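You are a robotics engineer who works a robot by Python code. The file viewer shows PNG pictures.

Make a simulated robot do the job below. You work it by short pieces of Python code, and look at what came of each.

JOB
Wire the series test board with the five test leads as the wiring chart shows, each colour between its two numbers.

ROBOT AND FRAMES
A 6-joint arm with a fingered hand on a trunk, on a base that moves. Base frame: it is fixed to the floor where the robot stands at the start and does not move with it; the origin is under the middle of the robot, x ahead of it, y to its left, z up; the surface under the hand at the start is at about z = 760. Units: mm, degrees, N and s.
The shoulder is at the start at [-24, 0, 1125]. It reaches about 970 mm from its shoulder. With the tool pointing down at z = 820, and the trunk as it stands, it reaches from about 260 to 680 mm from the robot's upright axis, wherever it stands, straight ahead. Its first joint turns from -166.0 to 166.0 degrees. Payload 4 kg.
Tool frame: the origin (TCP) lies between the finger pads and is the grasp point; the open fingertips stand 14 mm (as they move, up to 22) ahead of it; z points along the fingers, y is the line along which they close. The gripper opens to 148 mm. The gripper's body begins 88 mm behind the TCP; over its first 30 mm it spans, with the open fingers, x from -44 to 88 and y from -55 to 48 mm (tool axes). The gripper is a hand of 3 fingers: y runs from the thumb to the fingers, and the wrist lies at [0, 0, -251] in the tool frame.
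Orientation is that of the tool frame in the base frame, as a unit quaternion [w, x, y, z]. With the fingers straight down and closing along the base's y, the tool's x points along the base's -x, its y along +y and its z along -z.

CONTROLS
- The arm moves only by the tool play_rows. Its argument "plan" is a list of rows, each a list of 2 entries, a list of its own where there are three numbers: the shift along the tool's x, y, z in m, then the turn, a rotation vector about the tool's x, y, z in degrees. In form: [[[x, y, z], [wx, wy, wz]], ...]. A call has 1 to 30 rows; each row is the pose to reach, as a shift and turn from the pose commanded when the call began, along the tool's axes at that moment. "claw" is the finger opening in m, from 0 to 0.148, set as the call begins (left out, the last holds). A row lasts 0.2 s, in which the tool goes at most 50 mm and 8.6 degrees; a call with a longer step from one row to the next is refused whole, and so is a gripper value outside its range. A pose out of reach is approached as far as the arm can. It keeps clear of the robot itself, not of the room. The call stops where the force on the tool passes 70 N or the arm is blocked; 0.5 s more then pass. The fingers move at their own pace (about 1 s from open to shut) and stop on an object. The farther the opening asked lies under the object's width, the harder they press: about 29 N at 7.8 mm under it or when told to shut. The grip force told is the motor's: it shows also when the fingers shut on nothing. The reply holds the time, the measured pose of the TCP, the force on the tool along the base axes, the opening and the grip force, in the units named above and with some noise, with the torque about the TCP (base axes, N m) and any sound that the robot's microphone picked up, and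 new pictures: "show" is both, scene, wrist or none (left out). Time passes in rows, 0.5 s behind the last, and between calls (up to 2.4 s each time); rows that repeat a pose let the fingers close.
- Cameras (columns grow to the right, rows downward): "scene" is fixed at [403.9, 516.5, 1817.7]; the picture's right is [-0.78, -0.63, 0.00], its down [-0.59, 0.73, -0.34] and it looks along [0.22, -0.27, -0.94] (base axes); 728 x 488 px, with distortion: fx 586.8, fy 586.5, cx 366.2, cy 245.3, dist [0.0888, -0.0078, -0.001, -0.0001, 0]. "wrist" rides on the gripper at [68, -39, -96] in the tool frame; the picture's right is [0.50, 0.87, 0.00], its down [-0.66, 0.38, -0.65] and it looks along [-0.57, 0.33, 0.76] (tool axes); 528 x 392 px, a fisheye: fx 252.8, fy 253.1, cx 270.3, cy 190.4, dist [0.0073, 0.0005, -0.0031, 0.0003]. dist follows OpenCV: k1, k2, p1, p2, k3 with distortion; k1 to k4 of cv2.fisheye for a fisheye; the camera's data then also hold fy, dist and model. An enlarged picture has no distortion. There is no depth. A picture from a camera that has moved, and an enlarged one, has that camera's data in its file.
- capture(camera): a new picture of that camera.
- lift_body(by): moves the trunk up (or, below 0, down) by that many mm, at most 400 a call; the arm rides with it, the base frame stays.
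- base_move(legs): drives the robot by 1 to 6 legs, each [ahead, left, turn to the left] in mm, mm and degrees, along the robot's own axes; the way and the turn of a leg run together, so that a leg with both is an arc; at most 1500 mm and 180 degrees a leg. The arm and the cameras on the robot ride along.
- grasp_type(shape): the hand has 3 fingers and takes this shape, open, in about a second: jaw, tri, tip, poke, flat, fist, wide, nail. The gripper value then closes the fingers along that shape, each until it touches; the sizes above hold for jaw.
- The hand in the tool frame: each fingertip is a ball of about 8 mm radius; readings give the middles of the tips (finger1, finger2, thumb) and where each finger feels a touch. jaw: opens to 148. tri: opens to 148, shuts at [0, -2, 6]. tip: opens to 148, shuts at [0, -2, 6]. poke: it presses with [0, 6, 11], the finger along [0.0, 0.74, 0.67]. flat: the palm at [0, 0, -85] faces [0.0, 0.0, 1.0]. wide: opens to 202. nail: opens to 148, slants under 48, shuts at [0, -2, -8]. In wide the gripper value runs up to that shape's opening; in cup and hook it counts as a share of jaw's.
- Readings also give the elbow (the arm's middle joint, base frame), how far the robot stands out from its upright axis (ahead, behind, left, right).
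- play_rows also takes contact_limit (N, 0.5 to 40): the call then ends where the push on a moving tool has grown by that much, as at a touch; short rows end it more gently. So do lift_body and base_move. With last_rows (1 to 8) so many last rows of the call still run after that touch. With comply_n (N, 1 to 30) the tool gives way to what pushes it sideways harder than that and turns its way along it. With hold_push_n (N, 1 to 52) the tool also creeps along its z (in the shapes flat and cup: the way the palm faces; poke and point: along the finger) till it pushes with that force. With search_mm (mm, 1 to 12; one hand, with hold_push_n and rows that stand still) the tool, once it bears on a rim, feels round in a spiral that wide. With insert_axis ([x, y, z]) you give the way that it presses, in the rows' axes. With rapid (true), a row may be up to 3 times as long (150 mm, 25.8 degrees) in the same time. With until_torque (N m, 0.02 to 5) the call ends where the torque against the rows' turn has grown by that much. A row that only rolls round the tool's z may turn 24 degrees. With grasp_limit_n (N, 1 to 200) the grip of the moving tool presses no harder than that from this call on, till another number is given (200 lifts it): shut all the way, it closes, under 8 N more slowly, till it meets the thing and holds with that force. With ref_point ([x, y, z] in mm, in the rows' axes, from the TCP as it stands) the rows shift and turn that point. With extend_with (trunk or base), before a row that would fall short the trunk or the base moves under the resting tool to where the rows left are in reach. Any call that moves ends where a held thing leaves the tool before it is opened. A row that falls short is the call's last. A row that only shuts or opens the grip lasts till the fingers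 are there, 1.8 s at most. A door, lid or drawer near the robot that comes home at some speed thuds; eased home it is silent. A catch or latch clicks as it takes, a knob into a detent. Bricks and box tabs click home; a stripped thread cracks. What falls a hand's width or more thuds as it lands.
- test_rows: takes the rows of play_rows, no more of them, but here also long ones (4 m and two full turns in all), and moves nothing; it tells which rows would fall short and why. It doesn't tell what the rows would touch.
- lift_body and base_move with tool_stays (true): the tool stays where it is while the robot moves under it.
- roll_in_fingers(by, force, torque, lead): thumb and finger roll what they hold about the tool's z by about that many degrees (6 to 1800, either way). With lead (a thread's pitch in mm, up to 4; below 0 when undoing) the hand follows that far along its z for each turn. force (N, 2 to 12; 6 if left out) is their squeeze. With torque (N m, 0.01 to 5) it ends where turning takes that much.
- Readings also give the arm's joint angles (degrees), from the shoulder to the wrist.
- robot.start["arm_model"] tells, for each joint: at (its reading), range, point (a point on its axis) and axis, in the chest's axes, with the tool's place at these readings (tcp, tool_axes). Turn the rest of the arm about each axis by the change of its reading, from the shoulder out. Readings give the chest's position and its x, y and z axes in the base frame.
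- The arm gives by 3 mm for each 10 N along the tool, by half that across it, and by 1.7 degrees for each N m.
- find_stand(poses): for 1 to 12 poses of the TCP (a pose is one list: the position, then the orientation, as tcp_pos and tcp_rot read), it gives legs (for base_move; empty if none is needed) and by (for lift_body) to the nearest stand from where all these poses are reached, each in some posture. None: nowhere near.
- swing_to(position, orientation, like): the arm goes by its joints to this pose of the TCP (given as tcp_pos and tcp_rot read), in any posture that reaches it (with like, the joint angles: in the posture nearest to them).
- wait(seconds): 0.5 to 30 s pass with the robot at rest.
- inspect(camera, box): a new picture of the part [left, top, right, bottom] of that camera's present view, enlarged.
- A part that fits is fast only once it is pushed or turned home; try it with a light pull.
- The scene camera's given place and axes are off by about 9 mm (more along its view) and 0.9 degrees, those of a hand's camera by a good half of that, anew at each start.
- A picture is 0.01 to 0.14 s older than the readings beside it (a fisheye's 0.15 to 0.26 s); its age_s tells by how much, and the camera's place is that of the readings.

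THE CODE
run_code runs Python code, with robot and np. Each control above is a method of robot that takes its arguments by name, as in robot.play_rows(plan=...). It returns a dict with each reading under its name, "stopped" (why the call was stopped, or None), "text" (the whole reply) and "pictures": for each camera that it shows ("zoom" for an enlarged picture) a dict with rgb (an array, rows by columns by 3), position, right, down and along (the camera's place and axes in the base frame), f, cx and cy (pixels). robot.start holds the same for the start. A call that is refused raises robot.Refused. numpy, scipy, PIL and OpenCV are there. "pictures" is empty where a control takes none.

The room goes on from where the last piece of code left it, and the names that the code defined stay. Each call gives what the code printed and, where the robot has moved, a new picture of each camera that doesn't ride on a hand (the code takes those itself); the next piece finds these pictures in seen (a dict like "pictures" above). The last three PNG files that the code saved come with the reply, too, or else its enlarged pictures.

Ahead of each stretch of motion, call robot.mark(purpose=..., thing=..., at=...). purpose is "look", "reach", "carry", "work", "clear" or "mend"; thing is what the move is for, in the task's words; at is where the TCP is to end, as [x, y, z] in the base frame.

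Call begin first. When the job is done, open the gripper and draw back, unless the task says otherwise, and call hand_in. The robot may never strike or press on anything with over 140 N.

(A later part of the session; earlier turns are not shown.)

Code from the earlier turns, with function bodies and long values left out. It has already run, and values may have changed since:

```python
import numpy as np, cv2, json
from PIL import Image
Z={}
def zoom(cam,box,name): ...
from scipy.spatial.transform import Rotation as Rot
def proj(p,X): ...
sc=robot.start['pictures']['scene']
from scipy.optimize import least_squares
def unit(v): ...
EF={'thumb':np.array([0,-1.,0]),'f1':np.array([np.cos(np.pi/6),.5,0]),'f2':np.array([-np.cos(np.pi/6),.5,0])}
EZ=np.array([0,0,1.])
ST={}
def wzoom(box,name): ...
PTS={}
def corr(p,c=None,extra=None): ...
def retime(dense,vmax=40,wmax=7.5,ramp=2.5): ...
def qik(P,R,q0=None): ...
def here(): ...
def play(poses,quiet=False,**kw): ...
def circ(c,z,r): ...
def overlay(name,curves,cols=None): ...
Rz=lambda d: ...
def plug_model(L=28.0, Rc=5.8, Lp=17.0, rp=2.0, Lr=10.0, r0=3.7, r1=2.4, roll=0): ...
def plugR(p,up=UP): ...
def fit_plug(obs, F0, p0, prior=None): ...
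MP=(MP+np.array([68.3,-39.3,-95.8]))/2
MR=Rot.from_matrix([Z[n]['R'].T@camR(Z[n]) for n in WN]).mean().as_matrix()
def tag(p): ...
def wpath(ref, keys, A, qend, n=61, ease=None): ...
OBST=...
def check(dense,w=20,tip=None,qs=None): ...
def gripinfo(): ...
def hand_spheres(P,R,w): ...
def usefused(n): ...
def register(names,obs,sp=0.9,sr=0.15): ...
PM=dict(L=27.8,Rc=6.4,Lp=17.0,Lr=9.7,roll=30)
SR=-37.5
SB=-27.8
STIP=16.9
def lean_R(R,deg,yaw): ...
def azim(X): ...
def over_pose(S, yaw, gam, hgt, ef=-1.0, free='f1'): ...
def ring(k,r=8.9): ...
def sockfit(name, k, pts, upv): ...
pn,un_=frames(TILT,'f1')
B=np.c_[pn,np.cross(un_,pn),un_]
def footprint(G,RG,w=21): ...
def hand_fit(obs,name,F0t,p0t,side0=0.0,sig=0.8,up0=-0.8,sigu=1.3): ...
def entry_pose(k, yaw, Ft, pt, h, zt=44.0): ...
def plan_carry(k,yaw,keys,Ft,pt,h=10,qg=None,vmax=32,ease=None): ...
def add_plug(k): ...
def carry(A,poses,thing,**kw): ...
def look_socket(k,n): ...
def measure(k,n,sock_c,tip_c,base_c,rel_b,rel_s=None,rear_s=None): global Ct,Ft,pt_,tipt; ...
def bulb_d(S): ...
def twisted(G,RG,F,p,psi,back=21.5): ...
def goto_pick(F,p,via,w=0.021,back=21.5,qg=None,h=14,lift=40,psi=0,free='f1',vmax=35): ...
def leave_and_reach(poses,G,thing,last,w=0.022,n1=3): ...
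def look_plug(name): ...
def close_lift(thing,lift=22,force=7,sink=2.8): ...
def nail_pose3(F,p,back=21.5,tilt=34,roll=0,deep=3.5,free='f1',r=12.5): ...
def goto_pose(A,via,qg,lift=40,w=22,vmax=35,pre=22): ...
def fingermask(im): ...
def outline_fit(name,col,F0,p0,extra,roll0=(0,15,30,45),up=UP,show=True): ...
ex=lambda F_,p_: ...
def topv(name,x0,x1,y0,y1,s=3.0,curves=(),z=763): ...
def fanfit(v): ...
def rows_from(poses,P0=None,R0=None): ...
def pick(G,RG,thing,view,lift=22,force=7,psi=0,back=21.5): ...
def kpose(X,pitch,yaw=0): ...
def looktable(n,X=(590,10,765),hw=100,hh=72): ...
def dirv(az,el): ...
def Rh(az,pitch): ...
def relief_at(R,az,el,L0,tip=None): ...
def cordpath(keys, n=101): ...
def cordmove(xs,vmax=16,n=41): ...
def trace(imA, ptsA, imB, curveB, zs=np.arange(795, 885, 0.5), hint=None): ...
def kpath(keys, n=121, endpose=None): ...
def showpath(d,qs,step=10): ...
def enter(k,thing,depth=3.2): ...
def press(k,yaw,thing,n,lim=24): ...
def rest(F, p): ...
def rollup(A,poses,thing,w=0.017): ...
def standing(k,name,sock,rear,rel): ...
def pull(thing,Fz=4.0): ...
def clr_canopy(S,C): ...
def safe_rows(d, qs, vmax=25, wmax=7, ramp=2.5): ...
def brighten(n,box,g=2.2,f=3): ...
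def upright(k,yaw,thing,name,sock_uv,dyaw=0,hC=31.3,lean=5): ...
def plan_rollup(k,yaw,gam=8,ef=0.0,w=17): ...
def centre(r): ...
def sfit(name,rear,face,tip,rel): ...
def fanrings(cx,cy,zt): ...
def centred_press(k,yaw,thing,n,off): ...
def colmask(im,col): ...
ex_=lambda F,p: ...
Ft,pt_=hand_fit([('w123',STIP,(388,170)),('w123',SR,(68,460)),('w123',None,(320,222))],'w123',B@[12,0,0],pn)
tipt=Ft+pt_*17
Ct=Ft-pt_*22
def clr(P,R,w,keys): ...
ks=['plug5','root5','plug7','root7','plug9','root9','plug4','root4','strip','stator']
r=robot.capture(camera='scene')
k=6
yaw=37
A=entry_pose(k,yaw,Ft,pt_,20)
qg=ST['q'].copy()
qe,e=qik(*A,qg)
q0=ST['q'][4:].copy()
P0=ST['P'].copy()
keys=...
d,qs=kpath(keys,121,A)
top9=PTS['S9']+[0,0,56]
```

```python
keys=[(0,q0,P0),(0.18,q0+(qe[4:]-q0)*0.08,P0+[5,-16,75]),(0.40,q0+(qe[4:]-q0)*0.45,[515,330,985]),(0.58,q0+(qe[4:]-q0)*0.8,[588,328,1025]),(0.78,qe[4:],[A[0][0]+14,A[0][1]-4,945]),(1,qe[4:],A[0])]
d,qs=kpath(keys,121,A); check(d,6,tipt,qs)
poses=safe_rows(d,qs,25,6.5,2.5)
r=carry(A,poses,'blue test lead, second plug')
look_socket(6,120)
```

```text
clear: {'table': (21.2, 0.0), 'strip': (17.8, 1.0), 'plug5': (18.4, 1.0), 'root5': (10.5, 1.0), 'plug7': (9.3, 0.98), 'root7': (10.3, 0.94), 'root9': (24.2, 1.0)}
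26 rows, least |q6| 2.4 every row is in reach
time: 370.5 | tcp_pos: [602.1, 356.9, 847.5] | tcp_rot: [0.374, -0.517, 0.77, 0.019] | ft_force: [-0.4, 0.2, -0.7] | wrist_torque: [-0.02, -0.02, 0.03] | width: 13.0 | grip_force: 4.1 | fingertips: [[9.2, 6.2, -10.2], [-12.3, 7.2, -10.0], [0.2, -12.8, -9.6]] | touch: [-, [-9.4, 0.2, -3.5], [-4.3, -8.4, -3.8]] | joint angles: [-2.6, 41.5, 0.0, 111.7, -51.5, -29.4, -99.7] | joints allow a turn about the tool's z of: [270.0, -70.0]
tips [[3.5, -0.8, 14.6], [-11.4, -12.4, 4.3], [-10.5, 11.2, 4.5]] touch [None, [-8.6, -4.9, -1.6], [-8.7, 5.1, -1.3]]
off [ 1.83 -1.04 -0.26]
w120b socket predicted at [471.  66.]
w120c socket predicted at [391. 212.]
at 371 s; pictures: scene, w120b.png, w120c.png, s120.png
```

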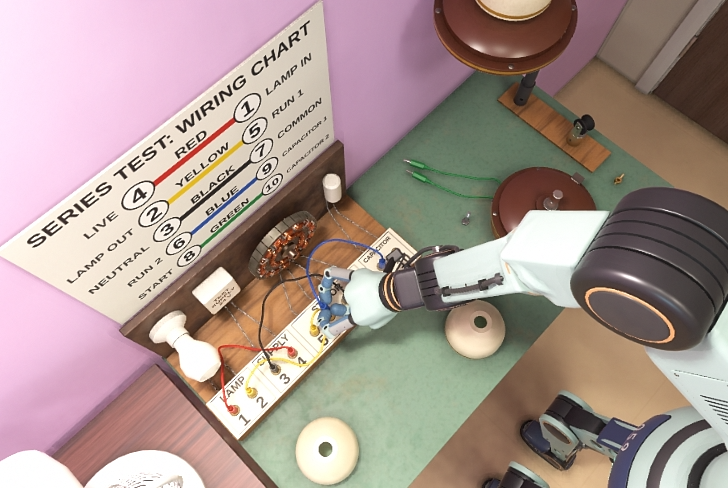

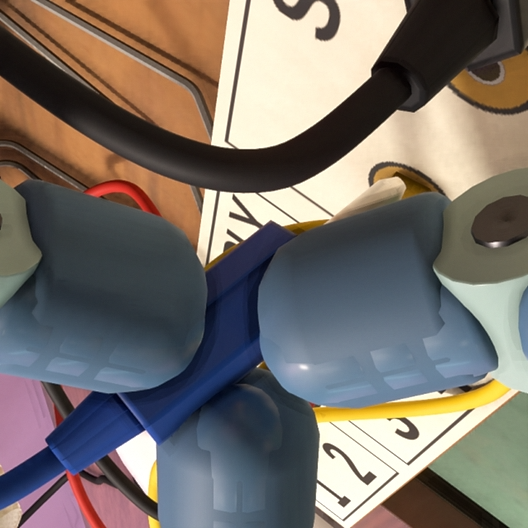

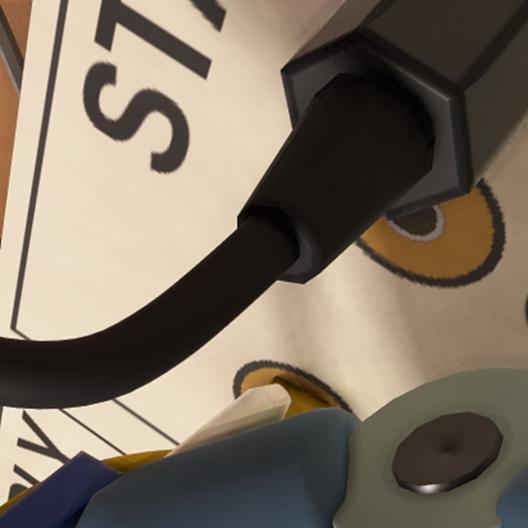

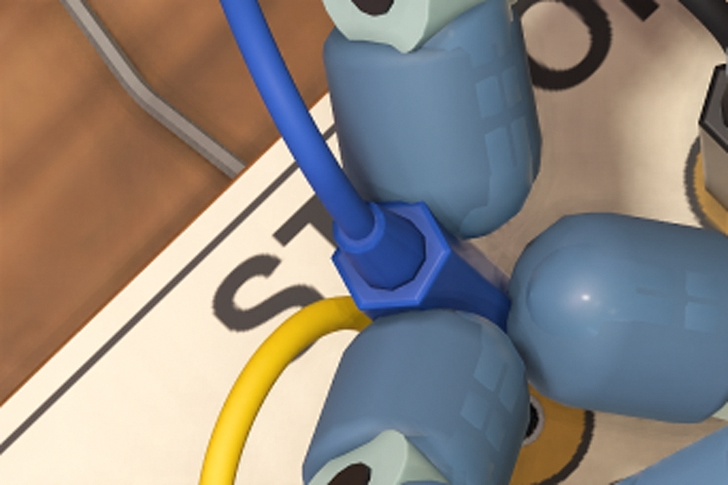

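```python
c=corr(Z['w120c']); S=PTS['S6']
def bp(c,uv,z):
    s=least_squares(lambda x:proj(c,np.r_[x,z])[0]-uv,S[:2]); return s.x
outer=[(357,241),(385,265),(420,282),(455,287),(485,277),(502,255),(505,230),(497,203),(483,182)]
inner=[(388,222),(400,234),(420,241),(437,236),(444,224),(441,208)]
for nm,pp in (('outer',outer),('inner',inner)):
    X=np.array([bp(c,np.array(u,float),S[2]) for u in pp]); s=least_squares(lambda x:np.linalg.norm(X-x[:2],axis=1)-x[2],[*S[:2],5]); print(nm,s.x[:2]-S[:2],s.x[2],s.fun.round(2),proj(c,np.r_[s.x[:2],S[2]]))
print('cam',c['position']-S)
for yw in (20,25,28,31,34,37,40,44,48,52):
    o=[]
    for h in (10,0):
        P_,R_=entry_pose(6,yw,Ft,pt_,h); cam=P_+R_@MP
        L=np.array([np.r_[S+(cam-S)*t,0] for t in np.linspace(0,1,200)])
        o.append((round(float(OBST['plug7'](L).min()),1),round(float(OBST['root7'](L).min()),1)))
    P_,R_=entry_pose(6,yw,Ft,pt_,-3.2)
    print(yw,o,clr(P_,R_,8,['plug5','root5','plug7','root7','root9','panel']))
im=overlay('w120c',[circ(S,S[2],r_) for r_ in (2.6,7)]); Image.fromarray(cv2.resize(im,None,fx=2,fy=2)).save('fit.png')
```

```text
outer [-2.21 -1.43] 8.043674015173972 [ 0.08 -0.07 -0.06  0.03  0.02  0.01  0.02  0.01 -0.05] [[417.21 213.3 ]]
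inner [-1.72 -1.21] 3.0680173133241513 [-0.05  0.06  0.03 -0.05 -0.02  0.03] [[411.62 212.22]]
cam [ -25.44 -105.16   89.59]
20 [(10.5, 18.8), (10.5, 20.8)] [-1.9, -1.6, 9.3, 7.0, 39.2, 119.9]
25 [(7.5, 16.0), (7.5, 18.2)] [-0.6, 0.6, 11.5, 10.1, 29.0, 116.1]
28 [(5.6, 14.3), (5.6, 16.7)] [0.4, 2.1, 12.8, 11.9, 22.9, 113.9]
31 [(3.7, 12.7), (3.7, 15.3)] [1.5, 3.6, 13.4, 13.8, 17.0, 111.7]
34 [(1.8, 11.3), (1.8, 14.1)] [2.7, 5.1, 12.1, 15.6, 11.3, 109.6]
37 [(0.0, 10.1), (0.0, 13.0)] [3.9, 6.7, 10.7, 17.4, 5.9, 107.6]
40 [(0.0, 9.1), (0.0, 12.2)] [5.2, 8.3, 9.2, 19.2, 1.2, 105.7]
44 [(0.0, 8.3), (0.0, 11.6)] [6.8, 10.4, 7.2, 21.5, -3.0, 103.3]
48 [(0.0, 8.2), (0.0, 11.5)] [8.5, 12.4, 5.1, 22.1, -3.8, 101.0]
52 [(0.0, 8.8), (0.0, 12.0)] [10.1, 14.2, 2.8, 21.2, -1.3, 99.0]
at 371 s; pictures: fit.png
```

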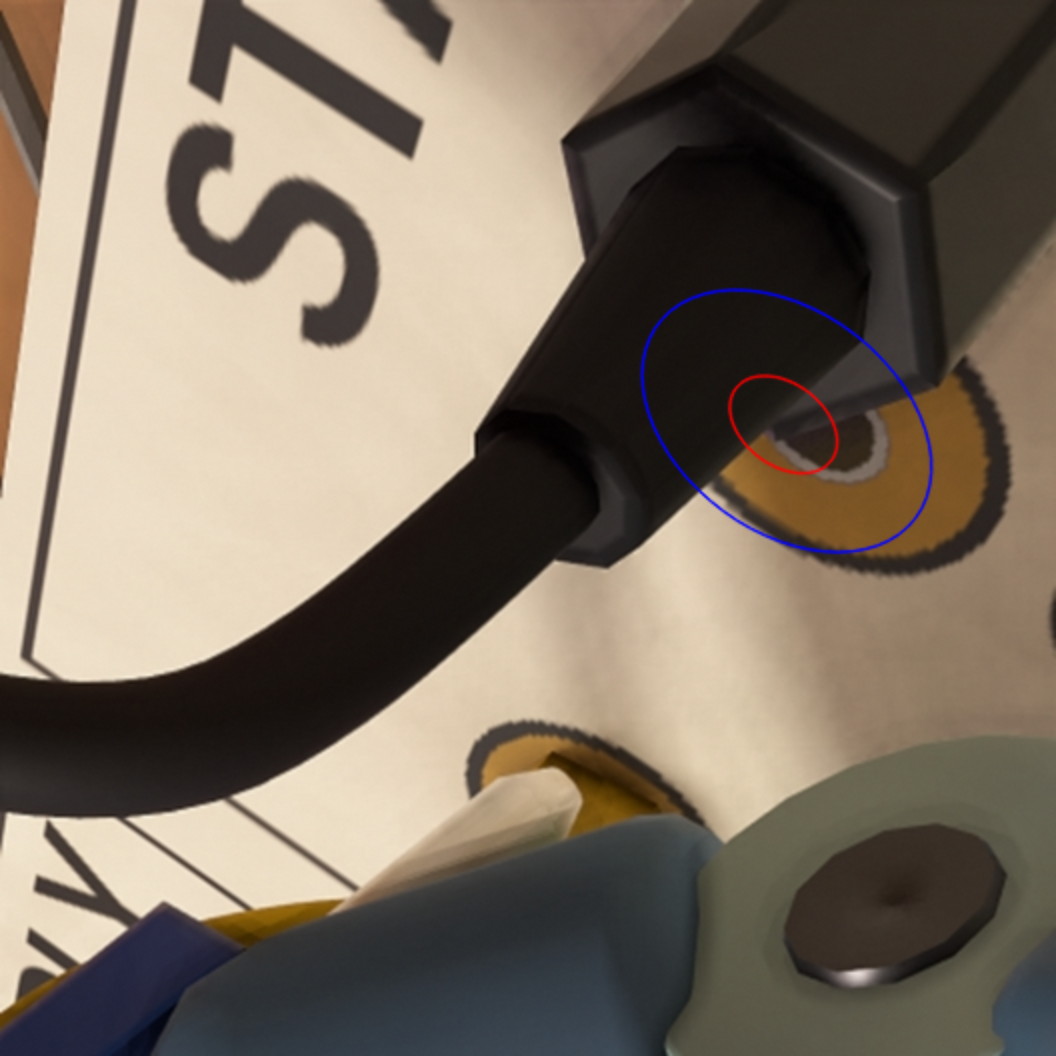

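```python
measure(6,120,(414,213),(279,403),(178,474),(56,457),(361,228),(390,255))
def show_held(n,sc_=1.5):
    p=Z[n]; F_=p['P']+p['R']@Ft; p_=p['R']@pt_
    return overlay(n,[F_+c@plugR(p_,up=np.array([1.,0,0])).T for c in plug_model(**PM)]+[circ(PTS['S6'],PTS['S6'][2],8)],[(255,0,255)])
Image.fromarray(np.hstack([show_held('w120br'),show_held('w120cr')])).resize((1584,792)).save('fit.png')
```

```text
reg [ 1.66  0.32  0.8   0.01 -0.04  0.  ] [-0.29 -0.03]
res [-1.5 -2.5 -2.4  4.6  2.1 -1.  -3.  -2.6 -1.6 -0.2  0.1  0. ] sd [0.14 0.41 0.29] [0.78 0.3 ]
face [11.   -1.51 -0.3 ] dir [ 1.   -0.08 -0.01] angle to z 55.4
tip-S [-0.16  2.09 21.54] dir [-0.2  -0.06 -0.98]
at 371 s; pictures: fit.png
```

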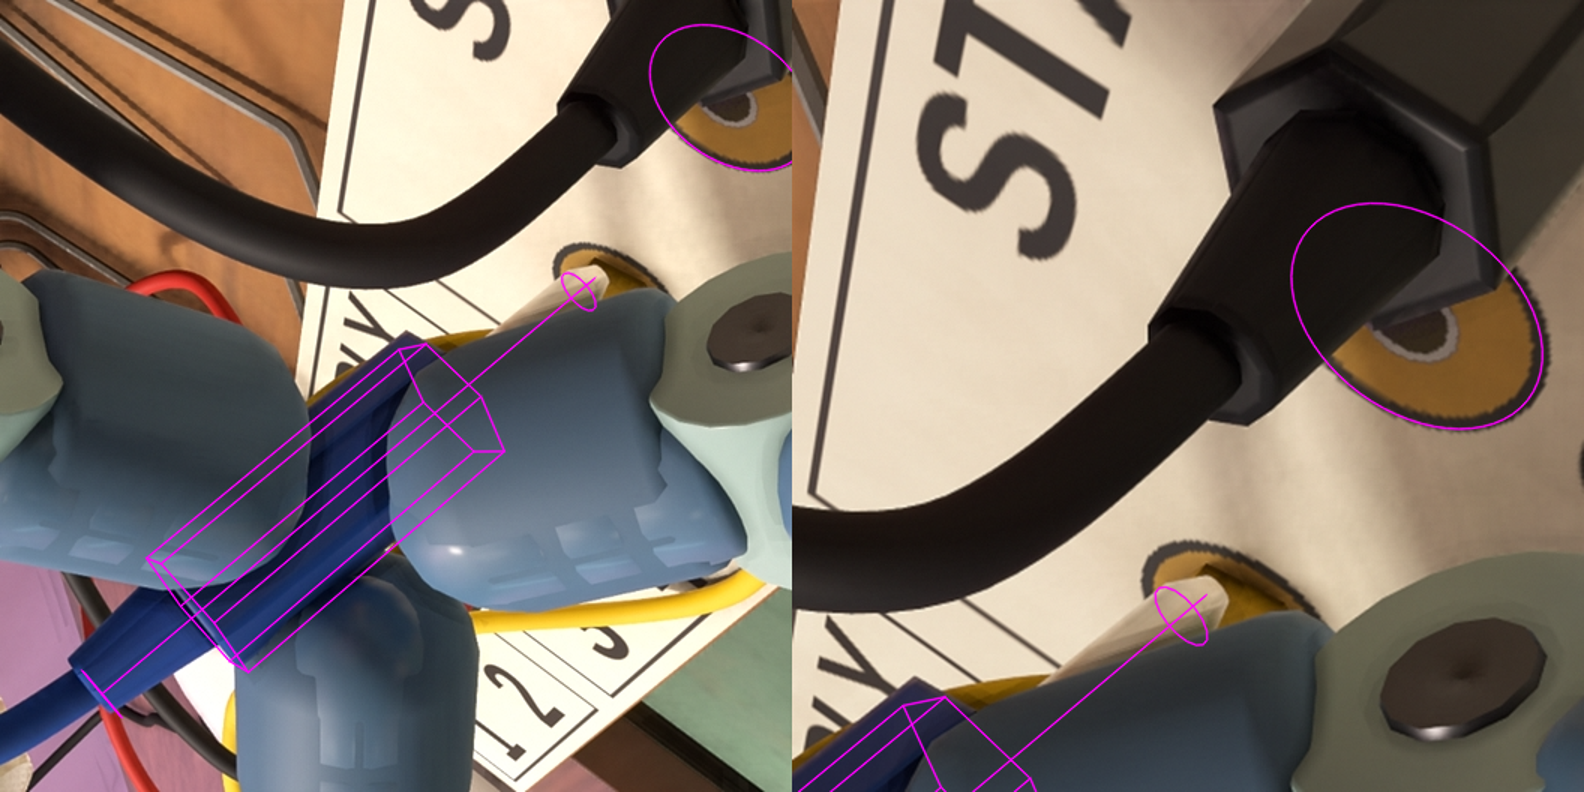

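```python
def shifted(p,x):
    q=dict(p); dR=Rot.from_rotvec(np.radians(x[3:6])).as_matrix(); q['P']=p['P']+x[:3]; q['R']=dR@p['R']
    q['position']=q['P']+q['R']@MP; q['right'],q['down'],q['along']=(q['R']@MR).T; return q
def joint_fit(k,n,sock_c,tip_c,base_c,rel_b,rel_s=None,rear_s=None,side0=-0.3):
    global Ft,pt_,tipt,Ct
    b,c,s_='w%sb'%n,'w%sc'%n,'s%s'%n; S=PTS['S%d'%k]
    def un(x):
        pb,pc=shifted(Z[b],x),shifted(Z[c],x); Ft_=B@x[6:9]; p_=B@unit(np.array([1,x[9],x[10]])); return pb,pc,Ft_,p_
    # readings of the two pictures differ only by noise: use the first for both
    for key in ('P','R'): Z[c][key]=Z[b][key].copy()
    def res(x):
        pb,pc,Ft_,p_=un(x); cb,cc=corr(pb),corr(pc); F_=pb['P']+pb['R']@Ft_; pw=pb['R']@p_
        o=[(proj(cc,S)[0]-sock_c)/2,(proj(cc,F_+pw*STIP)[0]-tip_c)/3,(proj(cb,F_+pw*SR)[0]-rel_b)/3]
        a,b_=proj(cc,[F_,F_+pw*15]); d=unit(b_-a); o.append([(d[0]*(base_c[1]-a[1])-d[1]*(base_c[0]-a[0]))/4])
        if rel_s is not None:
            cs=corr(Z[s_]); e1=proj(cs,F_+pw*SR)[0]-rel_s; e2=proj(cs,F_+pw*SB)[0]-rear_s; o+= [(e1+e2)/2/6,(e1-e2)/2.5]
        s=(-9-x[6]); o.append([(x[7]+s*x[9]-side0)/0.5,(x[8]+s*x[10]+0.8)/1.5,x[9]/0.04])
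        o+= [x[:3]/0.9,x[3:6]/0.15]
        return np.concatenate(o)
    s=least_squares(res,np.r_[np.zeros(6),Ft@B,(pt_@B)[1:]]); pb,pc,Ft,pt_=un(s.x); Z[b+'r']=pb; Z[c+'r']=pc; tipt=Ft+pt_*17; Ct=Ft-pt_*22; usefused(b+'r')
    cov=np.linalg.inv(s.jac.T@s.jac)
    def tipw(x): pb,pc,Ft_,p_=un(x); return pb['P']+pb['R']@(Ft_+p_*17)
    J=np.array([(tipw(s.x+1e-4*e)-tipw(s.x))/1e-4 for e in np.eye(11)]).T
    print('x',s.x.round(2),'\nres',s.fun.round(1)); print('tip-S',tipw(s.x)-S,'sd',np.sqrt(np.diag(J@cov@J.T)).round(2),'dir',ST['R']@pt_)
joint_fit(6,120,np.array((414,213)),np.array((279,403)),np.array((178,474)),np.array((56,457)),np.array((361,228)),np.array((390,255)))
p=Z['w120br']; F_=p['P']+p['R']@Ft; p_=p['R']@pt_
im=overlay('s120',[F_+c@plugR(p_,up=np.array([1.,0,0])).T for c in plug_model(**PM)]+[circ(PTS['S6'],PTS['S6'][2],r_) for r_ in (3,8)],[(255,0,255)])
Image.fromarray(np.hstack([cv2.resize(im,(792,528)),show_held('w120br'),show_held('w120cr')])).save('fit.png')
```

```text
x [ 1.34 -0.07  1.11  0.   -0.15  0.01 10.42 -1.2   0.11 -0.07  0.04] 
res [-1.  -0.2 -0.3 -0.9  1.2  1.1 -1.4 -2.2 -1.3 -0.2 -0.9  1.   0.1 -1.8  1.5 -0.1  1.2  0.  -1.   0.1]
tip-S [-1.04  0.63 22.67] sd [0.34 0.85 0.6 ] dir [-0.23 -0.1  -0.97]
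at 371 s; pictures: fit.png
```

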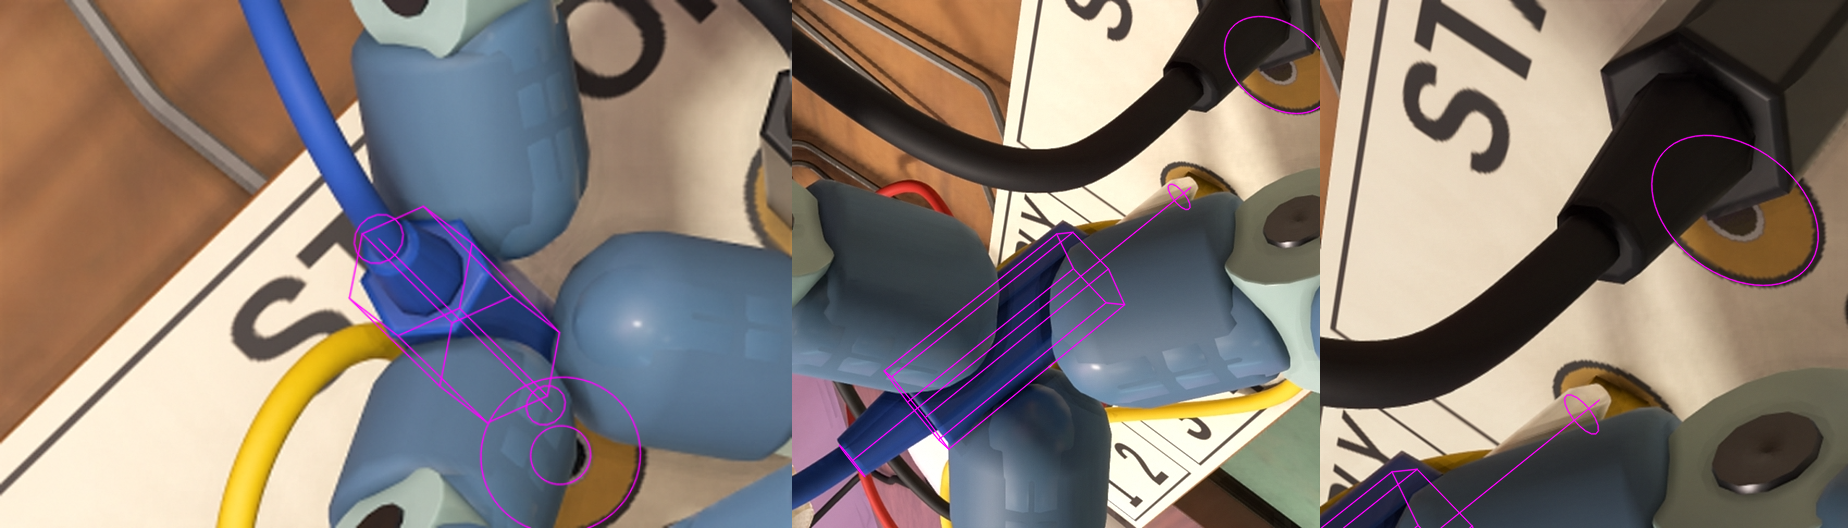

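```python
S=PTS['S6']; P0,R0=here(); X0=P0+R0@tipt; R1=Rz(-5)@R0
d=[((X0+(S+[0,0,3.0]-X0)*np.array([min(1,t*1.5),min(1,t*1.5),t]))-(Rz(-5*min(1,t*1.3))@R0)@tipt,Rz(-5*min(1,t*1.3))@R0) for t in np.linspace(0,1,21)]
check(d,9); poses=retime(d,vmax=5,wmax=2,ramp=1.5)
robot.mark(purpose='carry',thing='blue test lead, second plug',at=d[-1][0].round().tolist())
r=play(poses,contact_limit=2.5); gripinfo()
look_socket(6,121)
```

```text
clear: {'strip': (5.1, 1.0), 'base': (27.1, 1.0), 'plug5': (3.6, 1.0), 'root5': (2.1, 0.8), 'plug7': (9.5, 0.0), 'root7': (14.1, 0.0), 'plug9': (26.0, 1.0), 'root9': (15.6, 1.0)}
time: 372.0 | tcp_pos: [603.4, 355.6, 829.3] | tcp_rot: [0.373, -0.483, 0.792, 0.003] | ft_force: [-0.6, 0.3, -0.5] | wrist_torque: [0.02, 0.01, 0.0] | width: 13.0 | grip_force: 3.2 | fingertips: [[9.2, 6.2, -10.2], [-12.3, 7.2, -10.0], [0.2, -12.8, -9.6]] | touch: [-, [-9.8, 1.5, -3.0], [-5.9, -9.4, -4.5]] | joint angles: [-4.0, 43.7, 0.0, 112.2, -39.5, -29.7, -106.5] | joints allow a turn about the tool's z of: [280.0, -60.0]
tips [[3.5, -0.8, 14.6], [-11.4, -12.4, 4.3], [-10.5, 11.2, 4.5]] touch [None, [-8.1, -6.2, -1.8], [-10.6, 5.2, -1.8]]
w121b socket predicted at [398. 175.]
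w121c socket predicted at [278. 380.]
at 372 s; pictures: scene, w121b.png, w121c.png, s121.png
```

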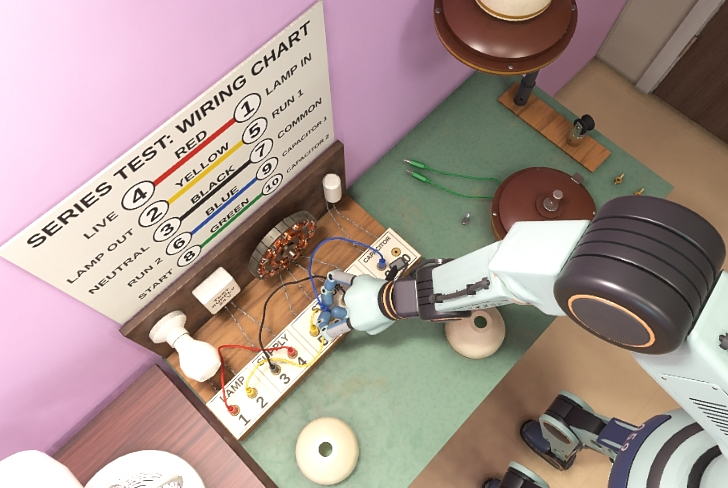

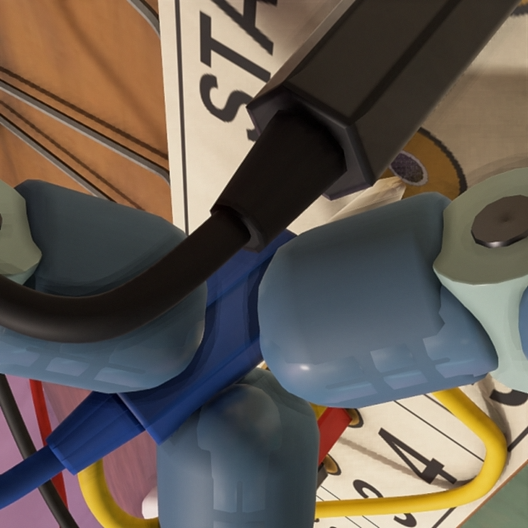

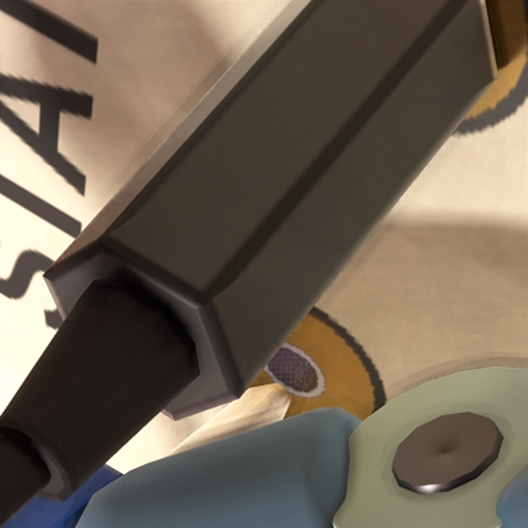

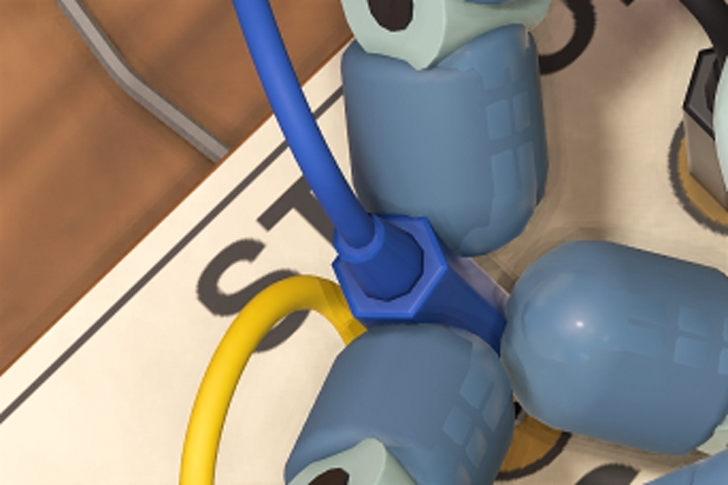

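```python
joint_fit(6,121,np.array((293,369)),np.array((278,403)),np.array((178,474)),np.array((56,457)),np.array((360,241)),np.array((389,267)))
```

```text
x [ 0.32  0.17  1.47 -0.01 -0.08  0.01 10.3  -1.17  0.03 -0.06  0.05] 
res [-0.7  0.  -0.3 -1.   0.9  1.2 -1.2 -1.8 -1.2 -0.3 -1.5  0.7 -0.1 -1.6  0.4  0.2  1.6 -0.  -0.5  0.1]
tip-S [-1.02 -0.93  3.84] sd [0.39 0.87 0.56] dir [-0.25 -0.1  -0.96]
at 372 s; pictures: none, as the robot has not moved
```

```python
ST['P']=ST['P']+np.array([0.15,0.4,-0.3])
enter(6,'blue test lead, second plug')
wzoom([280,110,340,170],'w122c')
```

```text
time: 374.0 | tcp_pos: [603.7, 356.0, 822.6] | tcp_rot: [0.373, -0.482, 0.793, 0.003] | ft_force: [0.3, 0.5, 2.0] | wrist_torque: [-0.02, 0.01, 0.03] | width: 12.3 | grip_force: 3.9 | fingertips: [[8.8, 5.6, -10.2], [-12.3, 7.2, -10.0], [0.2, -12.8, -9.6]] | touch: [-, [-10.4, 0.2, -3.2], [-5.2, -9.2, -4.9]] | joint angles: [-4.0, 44.6, 0.0, 111.8, -38.9, -30.1, -107.1] | joints allow a turn about the tool's z of: [280.0, -60.0] | stopped in row 7: the force on the tool changed by as much as was asked; the commanded pose now lies on the row's line, as far along as the tool got
tips [[2.9, -0.4, 14.3], [-11.4, -12.4, 4.3], [-10.5, 11.2, 4.5]] touch [None, [-9.2, -5.4, -2.3], [-10.3, 5.4, -1.0]]
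tip-S [ 0.2  -0.89 -3.7 ]
at 374 s; pictures: scene, w122c.png
```

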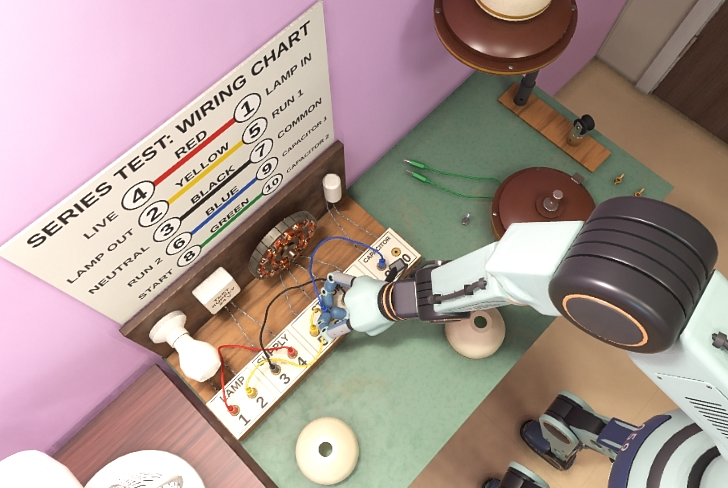

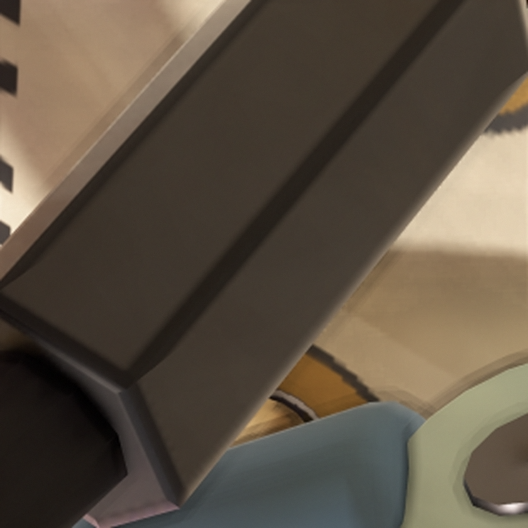

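```python
c=corr(Z['w122c'])
outer=[(311,345),(345,368),(378,402)]; inner=[(275,394),(300,401),(316,415)]
Xo=np.array([bp(c,np.array(u,float),S[2]) for u in outer]); Xi=np.array([bp(c,np.array(u,float),S[2]) for u in inner])
s=least_squares(lambda x:np.r_[np.linalg.norm(Xo-x,axis=1)-8.05,np.linalg.norm(Xi-x,axis=1)-3.07,(x-S[:2])*0.05],S[:2]); print(s.x-S[:2],s.fun.round(2)); suv=proj(c,np.r_[s.x,S[2]])[0]; print(suv)
register(['w122c'],[('w122c','S6',suv)]); usefused('w122cr')
Ct=Ft-pt_*20; print('C-S',ST['P']+ST['R']@Ct-S,'tip',ST['P']+ST['R']@tipt-S,'Ct',Ct@B)
keys=['strip','plug5','root5','plug7','root7','plug9','root9']; print(keys, clr(*here(),9,keys))
for ln in (5,10,15,20):
    for dy in (0,5,10,15,20):
        R_=Rz(dy)@lean_R(ST['R'],ln,32); print(ln,dy,clr(S+[0,0,29.5]-R_@Ct,R_,9,keys))
```

```text
[-0.17  0.08] [ 0.55  0.4   0.08 -0.09 -0.3  -0.69 -0.01  0.  ]
[301.27 429.08]
reg [ 0.17 -0.06 -0.01 -0.   -0.    0.  ] [-0.02 -0.01]
C-S [ 8.97  2.84 32.26] tip [-0.23 -0.68 -3.41] Ct [-9.64  0.09 -1.  ]
['strip', 'plug5', 'root5', 'plug7', 'root7', 'plug9', 'root9'] [-1.4, -0.2, 2.4, 10.4, 16.7, 20.7, 12.3]
5 0 [-0.8, 6.0, 10.2, 7.4, 9.4, 29.0, 20.0]
5 5 [-0.8, 8.6, 12.8, 9.5, 12.6, 23.3, 11.2]
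5 10 [-0.8, 11.1, 15.3, 8.6, 15.6, 19.8, 4.2]
5 15 [-0.8, 13.6, 17.9, 6.0, 17.8, 19.1, 1.2]
5 20 [-0.8, 16.0, 20.4, 3.1, 19.5, 19.2, 2.1]
10 0 [2.6, 5.0, 9.1, 8.2, 11.5, 34.8, 23.1]
10 5 [2.6, 7.5, 11.7, 10.2, 14.6, 30.5, 16.2]
10 10 [2.6, 10.1, 14.3, 8.7, 16.6, 28.2, 11.5]
10 15 [2.6, 12.6, 16.9, 6.0, 18.3, 27.9, 10.1]
10 20 [2.6, 15.1, 19.4, 3.2, 18.4, 28.3, 11.6]
15 0 [6.2, 3.9, 8.1, 9.0, 13.5, 41.1, 27.6]
15 5 [6.2, 6.5, 10.7, 10.9, 15.4, 37.9, 22.4]
15 10 [6.2, 9.0, 13.3, 8.7, 17.1, 36.5, 19.5]
15 15 [6.2, 11.6, 15.9, 6.1, 18.2, 36.4, 19.0]
15 20 [6.2, 14.1, 18.5, 3.3, 16.4, 37.2, 21.1]
20 0 [9.9, 2.9, 7.1, 9.6, 14.2, 47.6, 32.9]
20 5 [9.9, 5.4, 9.7, 11.3, 16.0, 45.4, 29.3]
20 10 [9.9, 8.0, 12.3, 8.8, 17.6, 44.6, 27.7]
20 15 [9.9, 10.6, 14.9, 6.2, 16.5, 44.8, 28.1]
20 20 [9.9, 13.2, 17.5, 3.3, 14.5, 46.1, 30.5]
at 374 s; pictures: none, as the robot has not moved
```

```python
upright(6,32,'blue test lead, second plug','w122c',suv,dyaw=10,hC=29.5,lean=12)
wzoom([225,110,345,240],'w123')
X=ST['P']+ST['R']@(Ft-pt_*30); u=proj(corr(sc),X)[0]; zoom('scene',[int(u[0]-24),int(u[1]-16),int(u[0]+24),int(u[1]+16)],'s123')
print(proj(corr(Z['w123']),S))
```

```text
reg [ 0.17 -0.06 -0.01 -0.   -0.    0.  ] [-0.02 -0.01]
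C-S [ 8.97  2.84 32.26]
clear: {'strip': (-0.4, 0.0), 'base': (21.6, 0.0), 'plug5': (0.2, 0.0), 'root5': (3.2, 0.0), 'plug7': (8.7, 1.0), 'root7': (16.0, 0.0), 'plug9': (20.7, 0.0), 'root9': (11.4, 0.28)}
time: 376.1 | tcp_pos: [593.2, 352.0, 821.2] | tcp_rot: [0.273, -0.569, 0.775, 0.026] | ft_force: [0.4, -0.3, 1.3] | wrist_torque: [0.03, -0.02, -0.05] | width: 11.5 | grip_force: 2.5 | fingertips: [[8.8, 5.6, -10.2], [-11.8, 5.9, -8.7], [-0.1, -13.9, -7.4]] | touch: [-, [-10.1, 0.7, -2.3], [-5.1, -9.9, -3.6]] | joint angles: [-3.6, 43.0, 0.0, 105.1, -85.5, -18.7, -69.7] | joints allow a turn about the tool's z of: [240.0, -100.0]
tips [[2.9, -0.4, 14.3], [-10.9, -11.0, 3.1], [-10.0, 12.0, 2.2]] touch [None, [-8.2, -5.7, -2.8], [-9.8, 6.0, -2.3]]
C-S [-0.03  0.25 29.74]
[[275.   194.28]]
at 376 s; pictures: scene, w123.png, s123.png
```

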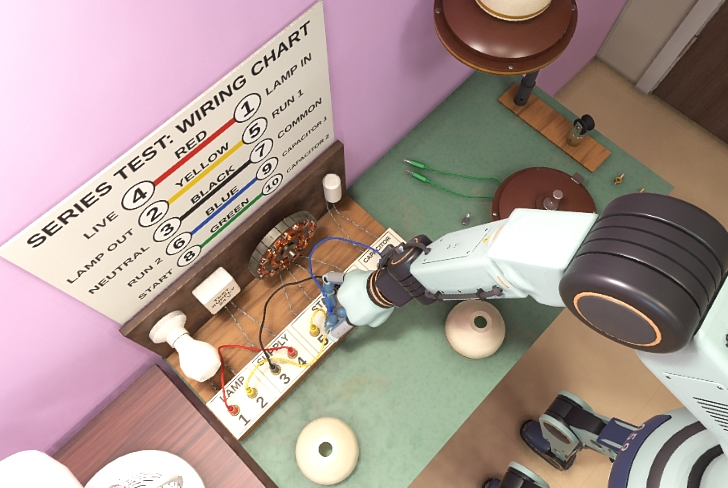

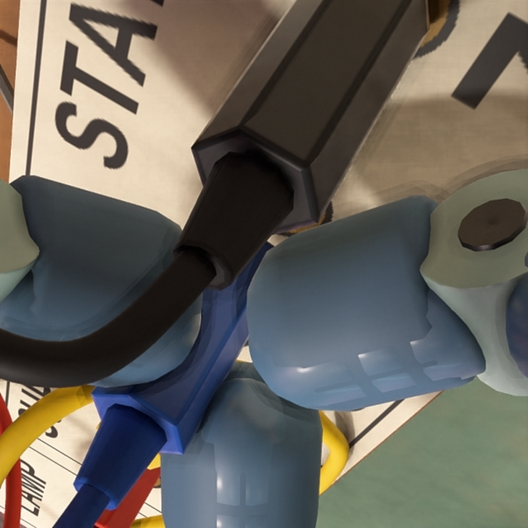

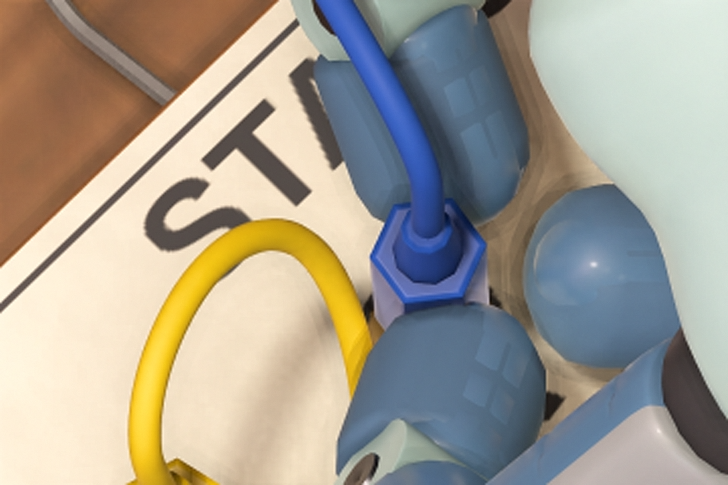

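```python
Fs,ps=fit_plug([('w123',SB,(138,410)),('w123',SR,(97,494)),('s123',SR,(427,237)),('s123',SB,(428,253))],S+[0,0,9.5],np.array([0.01,0,-1.]))
print(Fs-S,ps,'tip',Fs+ps*17-S)
print([j['range'] for j in robot.start['arm_model']['joints']] if 'joints' in robot.start['arm_model'] else robot.start['arm_model'])
A,poses=plan_rollup(6,54,9,ef=0.3)
for (P_,R_),q_ in zip(poses,poses): print(P_.round(1),R_[:,2].round(2),clr(P_,R_,17,keys))
```

```text
res [ 1.8  3.2  3.6 -1.2 -2.3 -1.5 -1.6 -2.5] sd [0.96 1.25 0.24] [2.2  1.68]
[ 1.37 -2.74 10.89] [ 0.08 -0.06 -1.  ] tip [ 2.71 -3.73 -6.03]
{'at': [16.53, 4.29, 0.0, 107.75, 2.48, 60.69, -107.6], 'range': [[-164.0, 164.0], [-84.0, 118.0], [0.0, 0.0], [2.0, 147.0], [-164.0, 164.0], [-115.0, 115.0], [-172.0, 172.0]], 'point': [[30.0, 0.0, -167.5], [30.0, 0.0, 0.0], [38.1, -2.4, 112.0], [93.2, -18.7, 370.5], [205.1, -52.0, 364.3], [414.0, -113.9, 276.1], [423.2, -113.9, 206.7]], 'axis': [[0.0, 0.0, -1.0], [0.2845, 0.9587, 0.0], [0.0, 0.0, 0.0], [0.2845, 0.9587, 0.0], [0.8886, -0.2637, -0.3752], [0.2997, 0.9532, 0.04], [0.1324, 0.0, -0.9912]], 'slides': [False, False, False, False, False, False, False], 'tcp': [447.2, -113.9, 27.6], 'tool_axes': [[-0.9912, 0.0001, -0.1324], [0.0001, 1.0, 0.0], [0.1324, 0.0, -0.9912]]}
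[  -9.18   46.78    0.     85.93    9.28   33.75 -172.41] 0.0
clear: {'strip': (2.1, 0.0), 'base': (24.1, 0.0), 'plug5': (2.8, 1.0), 'root5': (7.3, 1.0), 'plug7': (2.2, 1.0), 'root7': (8.4, 1.0), 'plug9': (31.6, 0.0), 'root9': (14.7, 0.0)}
clear: {'strip': (8.4, 0.0), 'base': (30.4, 0.0), 'plug5': (2.7, 0.0), 'root5': (8.4, 0.0), 'plug7': (2.0, 0.0), 'root7': (10.4, 0.0)}
11 rows, least |q6| 2.7 every row is in reach
[593.4 352.  821.2] [ 0.4   0.34 -0.85] [2.4, 8.6, 12.8, 8.9, 18.2, 33.5, 16.7]
[593.9 352.  821.4] [ 0.42  0.29 -0.86] [3.3, 7.9, 12.4, 8.2, 18.9, 39.4, 23.0]
[594.7 352.1 821.6] [ 0.43  0.22 -0.87] [5.2, 7.1, 11.7, 7.1, 19.5, 49.3, 33.3]
[595.5 352.1 821.9] [ 0.43  0.15 -0.89] [8.0, 6.3, 11.3, 6.1, 17.6, 60.0, 44.6]
[596.2 352.3 822.1] [ 0.42  0.08 -0.91] [11.3, 5.5, 11.1, 5.3, 15.5, 69.2, 55.7]
[596.8 352.6 822.4] [ 0.37  0.01 -0.93] [14.6, 4.7, 10.8, 4.7, 13.2, 69.7, 65.6]
[597.2 353.3 822.7] [ 0.29 -0.01 -0.96] [16.4, 4.0, 9.9, 4.2, 11.3, 69.8, 71.3]
[597.4 354.3 822.9] [ 0.21  0.02 -0.98] [17.4, 3.4, 8.6, 3.6, 9.8, 68.6, 71.2]
[597.6 355.4 823.2] [ 0.14  0.07 -0.99] [17.7, 3.0, 7.7, 2.8, 8.9, 66.5, 68.0]
[597.7 356.  823.4] [ 0.1   0.11 -0.99] [17.7, 2.8, 7.4, 2.4, 8.5, 64.8, 65.2]
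[597.7 356.3 823.5] [ 0.09  0.13 -0.99] [17.7, 2.8, 7.3, 2.2, 8.4, 64.2, 64.1]
at 376 s; pictures: scene
```

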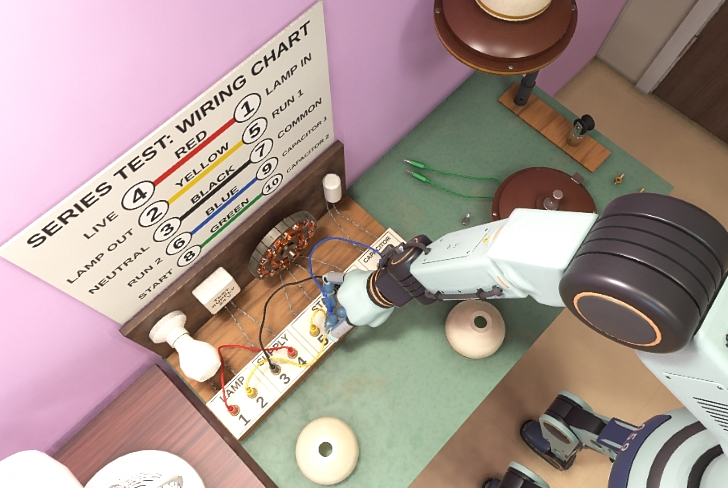

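```python
def over2(S,yaw,gam,az,hgt,ef=0.3):
    R=over_pose(S,yaw,0.0,hgt,ef)[1]
    R=Rot.from_rotvec(-np.radians(gam)*np.array([-np.sin(np.radians(az)),np.cos(np.radians(az)),0])).as_matrix()@R
    return S+[0,0,hgt]-R@(ef*EF['f1']-8*EZ),R
print(over2(S,54,9,54,31.5)[1][:,2],A[1][:,2])
qg=ST['q'].copy(); qg[4:]=[0,25,-160]
for yw in (54,52.5):
  for gam,az in ((9,54),(9,30),(8,15),(7,0),(7,-15),(4,20),(0,0)):
    A_=over2(S,yw,gam,az,31.5); q_,e=qik(*A_,qg); print(yw,gam,az,q_.round(1),clr(*A_,17,keys[1:5]),clr(A_[0]-[0,0,10],A_[1],8,keys[:5]))
```

```text
[ 0.09  0.13 -0.99] [ 0.09  0.13 -0.99]
54 9 54 [  -9.2   46.8    0.    85.9    9.3   33.8 -172.4] [2.8, 7.3, 2.2, 8.4] [8.4, 2.7, 8.4, 2.0, 10.4]
54 9 30 [ -10.5   45.9    0.    88.1    3.3   30.1 -166.4] [2.7, 7.4, 2.4, 8.3] [8.5, 2.7, 9.2, 2.2, 10.6]
54 8 15 [ -11.5   46.1    0.    87.6   -1.9   31.  -161.1] [2.5, 7.4, 2.4, 8.0] [9.0, 2.5, 9.5, 2.3, 10.2]
54 7 0 [ -12.3   46.6    0.    86.3   -5.7   33.  -157.3] [2.4, 7.4, 2.5, 7.7] [9.4, 2.3, 9.6, 2.4, 9.8]
54 7 -15 [ -13.    46.9    0.    85.6   -8.9   34.2 -154.1] [2.3, 7.6, 2.6, 7.5] [9.4, 2.2, 9.8, 2.5, 9.6]
54 4 20 [ -11.5   47.8    0.    83.1   -1.5   37.7 -161.5] [2.3, 7.0, 2.4, 7.4] [9.6, 2.2, 8.6, 2.2, 8.9]
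54 0 0 [ -11.7   49.9    0.    78.4   -2.2   44.3 -160.8] [2.1, 6.7, 2.2, 6.9] [10.3, 1.8, 7.7, 2.0, 7.7]
52.5 9 54 [  -9.2   46.8    0.    85.9    9.3   33.8 -170.9] [1.9, 6.4, 3.1, 9.2] [8.4, 1.9, 7.4, 2.9, 11.2]
52.5 9 30 [ -10.5   45.9    0.    88.1    3.3   30.1 -164.9] [1.9, 6.5, 3.2, 9.2] [8.5, 1.8, 8.3, 3.1, 11.5]
52.5 8 15 [ -11.5   46.1    0.    87.6   -1.9   31.  -159.6] [1.7, 6.5, 3.3, 8.8] [9.0, 1.7, 8.6, 3.2, 11.2]
52.5 7 0 [ -12.3   46.6    0.    86.3   -5.7   33.  -155.8] [1.6, 6.5, 3.3, 8.6] [9.4, 1.5, 8.6, 3.3, 10.7]
52.5 7 -15 [ -13.    46.9    0.    85.6   -8.9   34.2 -152.6] [1.5, 6.7, 3.4, 8.4] [9.4, 1.4, 8.8, 3.4, 10.6]
52.5 4 20 [ -11.5   47.8    0.    83.1   -1.5   37.7 -160. ] [1.5, 6.1, 3.2, 8.3] [9.6, 1.3, 7.6, 3.0, 9.9]
52.5 0 0 [ -11.7   49.9    0.    78.4   -2.2   44.3 -159.3] [1.2, 5.8, 3.1, 7.7] [10.3, 0.9, 6.7, 2.8, 8.7]
at 376 s; pictures: none, as the robot has not moved
```

```python
def vplug(S,h): return [S+[0,0,h]+c@plugR(np.array([0,0,-1.]),up=np.array([1.,0,0])).T for c in plug_model(**PM)]
rings=[circ(PTS[k_],799.9,r_) for k_ in ('S6','S7','S5') for r_ in (8,)]
a=overlay('s123',vplug(S,10)+rings,[(255,0,255)]); b=overlay('w123',vplug(S,10)+vplug(PTS['S7'],0.5)+rings,[(255,0,255)])
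Image.fromarray(np.hstack([cv2.resize(a,(792,528)),b])).resize((1980,792)).save('fit.png')
```

```text
at 376 s; pictures: fit.png
```

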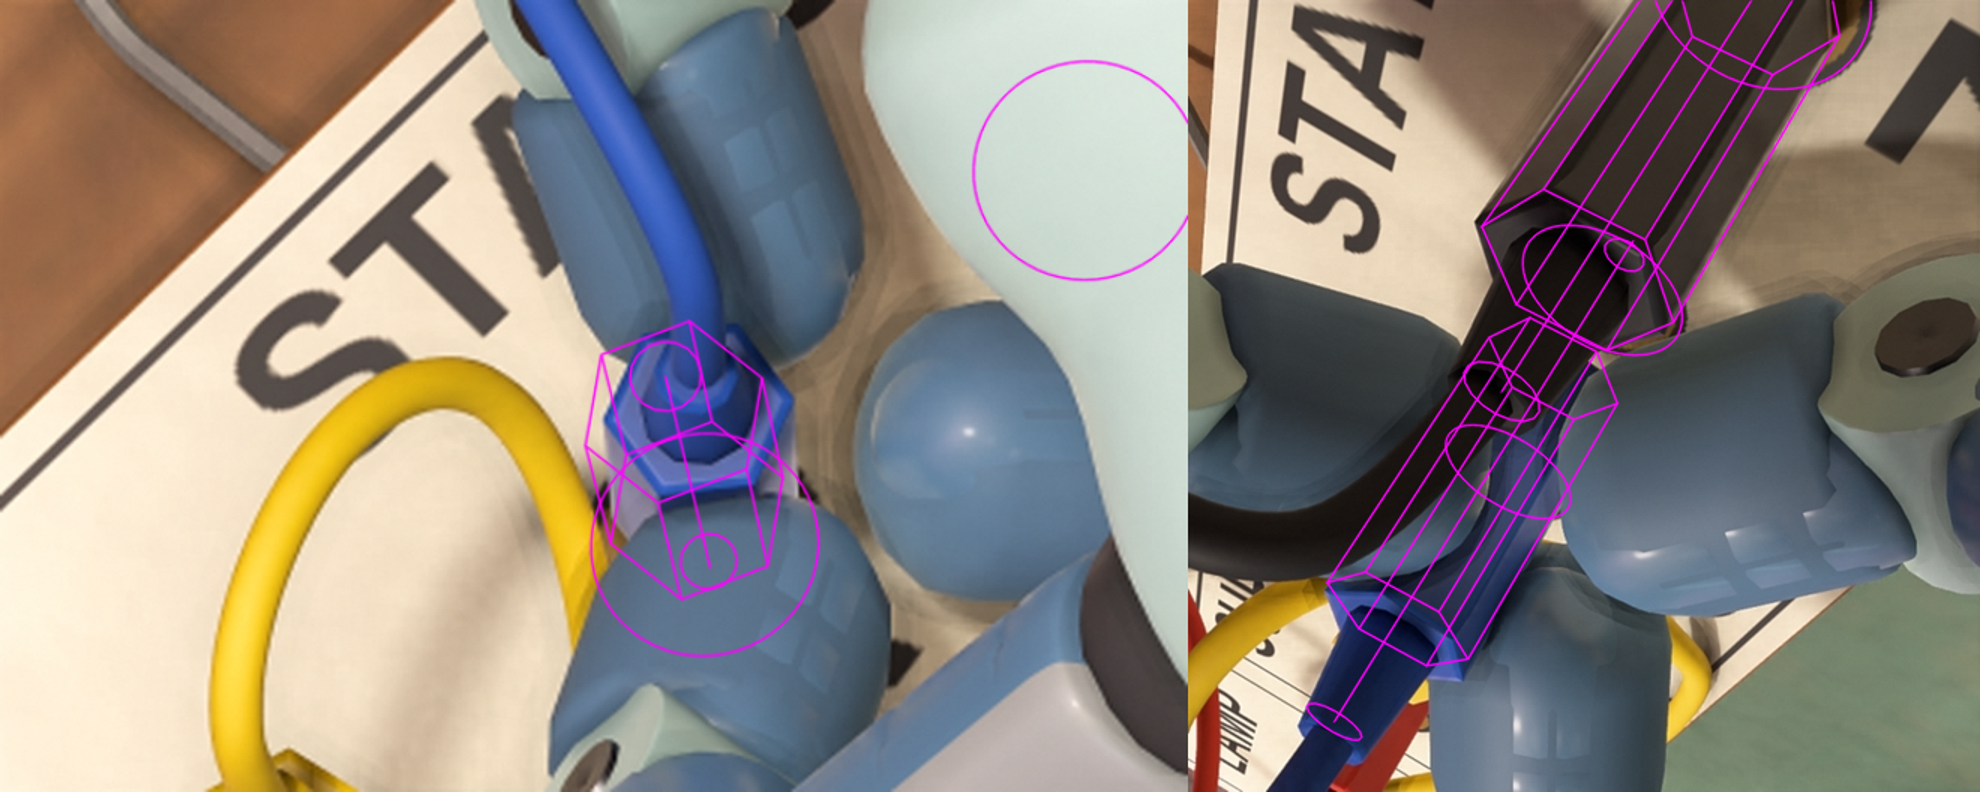

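```python
thing='blue test lead, second plug'
P0,R0=here(); robot.mark(purpose='work',thing=thing,at=(P0+[1.2,0.9,-1.6]).round().tolist())
r=play([(P0+np.array([1.2,0.9,-1.6])*t,R0) for t in (0.5,1)],contact_limit=3); gripinfo()
wzoom([225,110,345,240],'w124')
A=over2(S,54,9,25,31.5); q1,e=qik(*A,qg); print(q1)
d=wpath(0.3*EF['f1']-8*EZ,[],A,q1,n=121); check(d[::3],17,qs=ST['qs'][::3]); poses=safe_rows(d,ST['qs'],40,6,2.5)
b=overlay('w124',vplug(S,10)+vplug(PTS['S7'],0.5)+rings,[(255,0,255)]); Image.fromarray(b).resize((792,792)).save('fit.png')
```

```text
time: 377.0 | tcp_pos: [594.4, 352.0, 820.8] | tcp_rot: [0.273, -0.569, 0.775, 0.026] | ft_force: [0.4, -0.1, 2.9] | wrist_torque: [-0.03, 0.0, 0.01] | width: 9.2 | grip_force: 7.0 | fingertips: [[6.7, 2.8, -11.2], [-11.7, 8.3, -8.0], [-0.1, -12.8, -7.9]] | touch: [-, [-8.1, 1.3, -1.8], [-4.6, -9.0, -4.1]] | joint angles: [-3.6, 43.2, 0.0, 104.8, -85.6, -18.7, -69.5] | joints allow a turn about the tool's z of: [240.0, -100.0]
tips [[-0.3, 0.9, 13.3], [-9.4, -13.0, 3.3], [-9.8, 11.0, 2.9]] touch [None, [-6.3, -5.2, -2.1], [-9.3, 5.5, -1.3]]
[ -10.83   45.79    0.     88.33    1.62   29.72 -164.71]
clear: {'strip': (1.7, 0.0), 'base': (23.7, 0.0), 'plug5': (2.7, 1.0), 'root5': (7.4, 1.0), 'plug7': (2.4, 1.0), 'root7': (8.3, 1.0), 'plug9': (31.1, 0.0), 'root9': (14.1, 0.0)}
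10 rows, least |q6| 3.1 every row is in reach
at 377 s; pictures: scene, w124.png, fit.png
```

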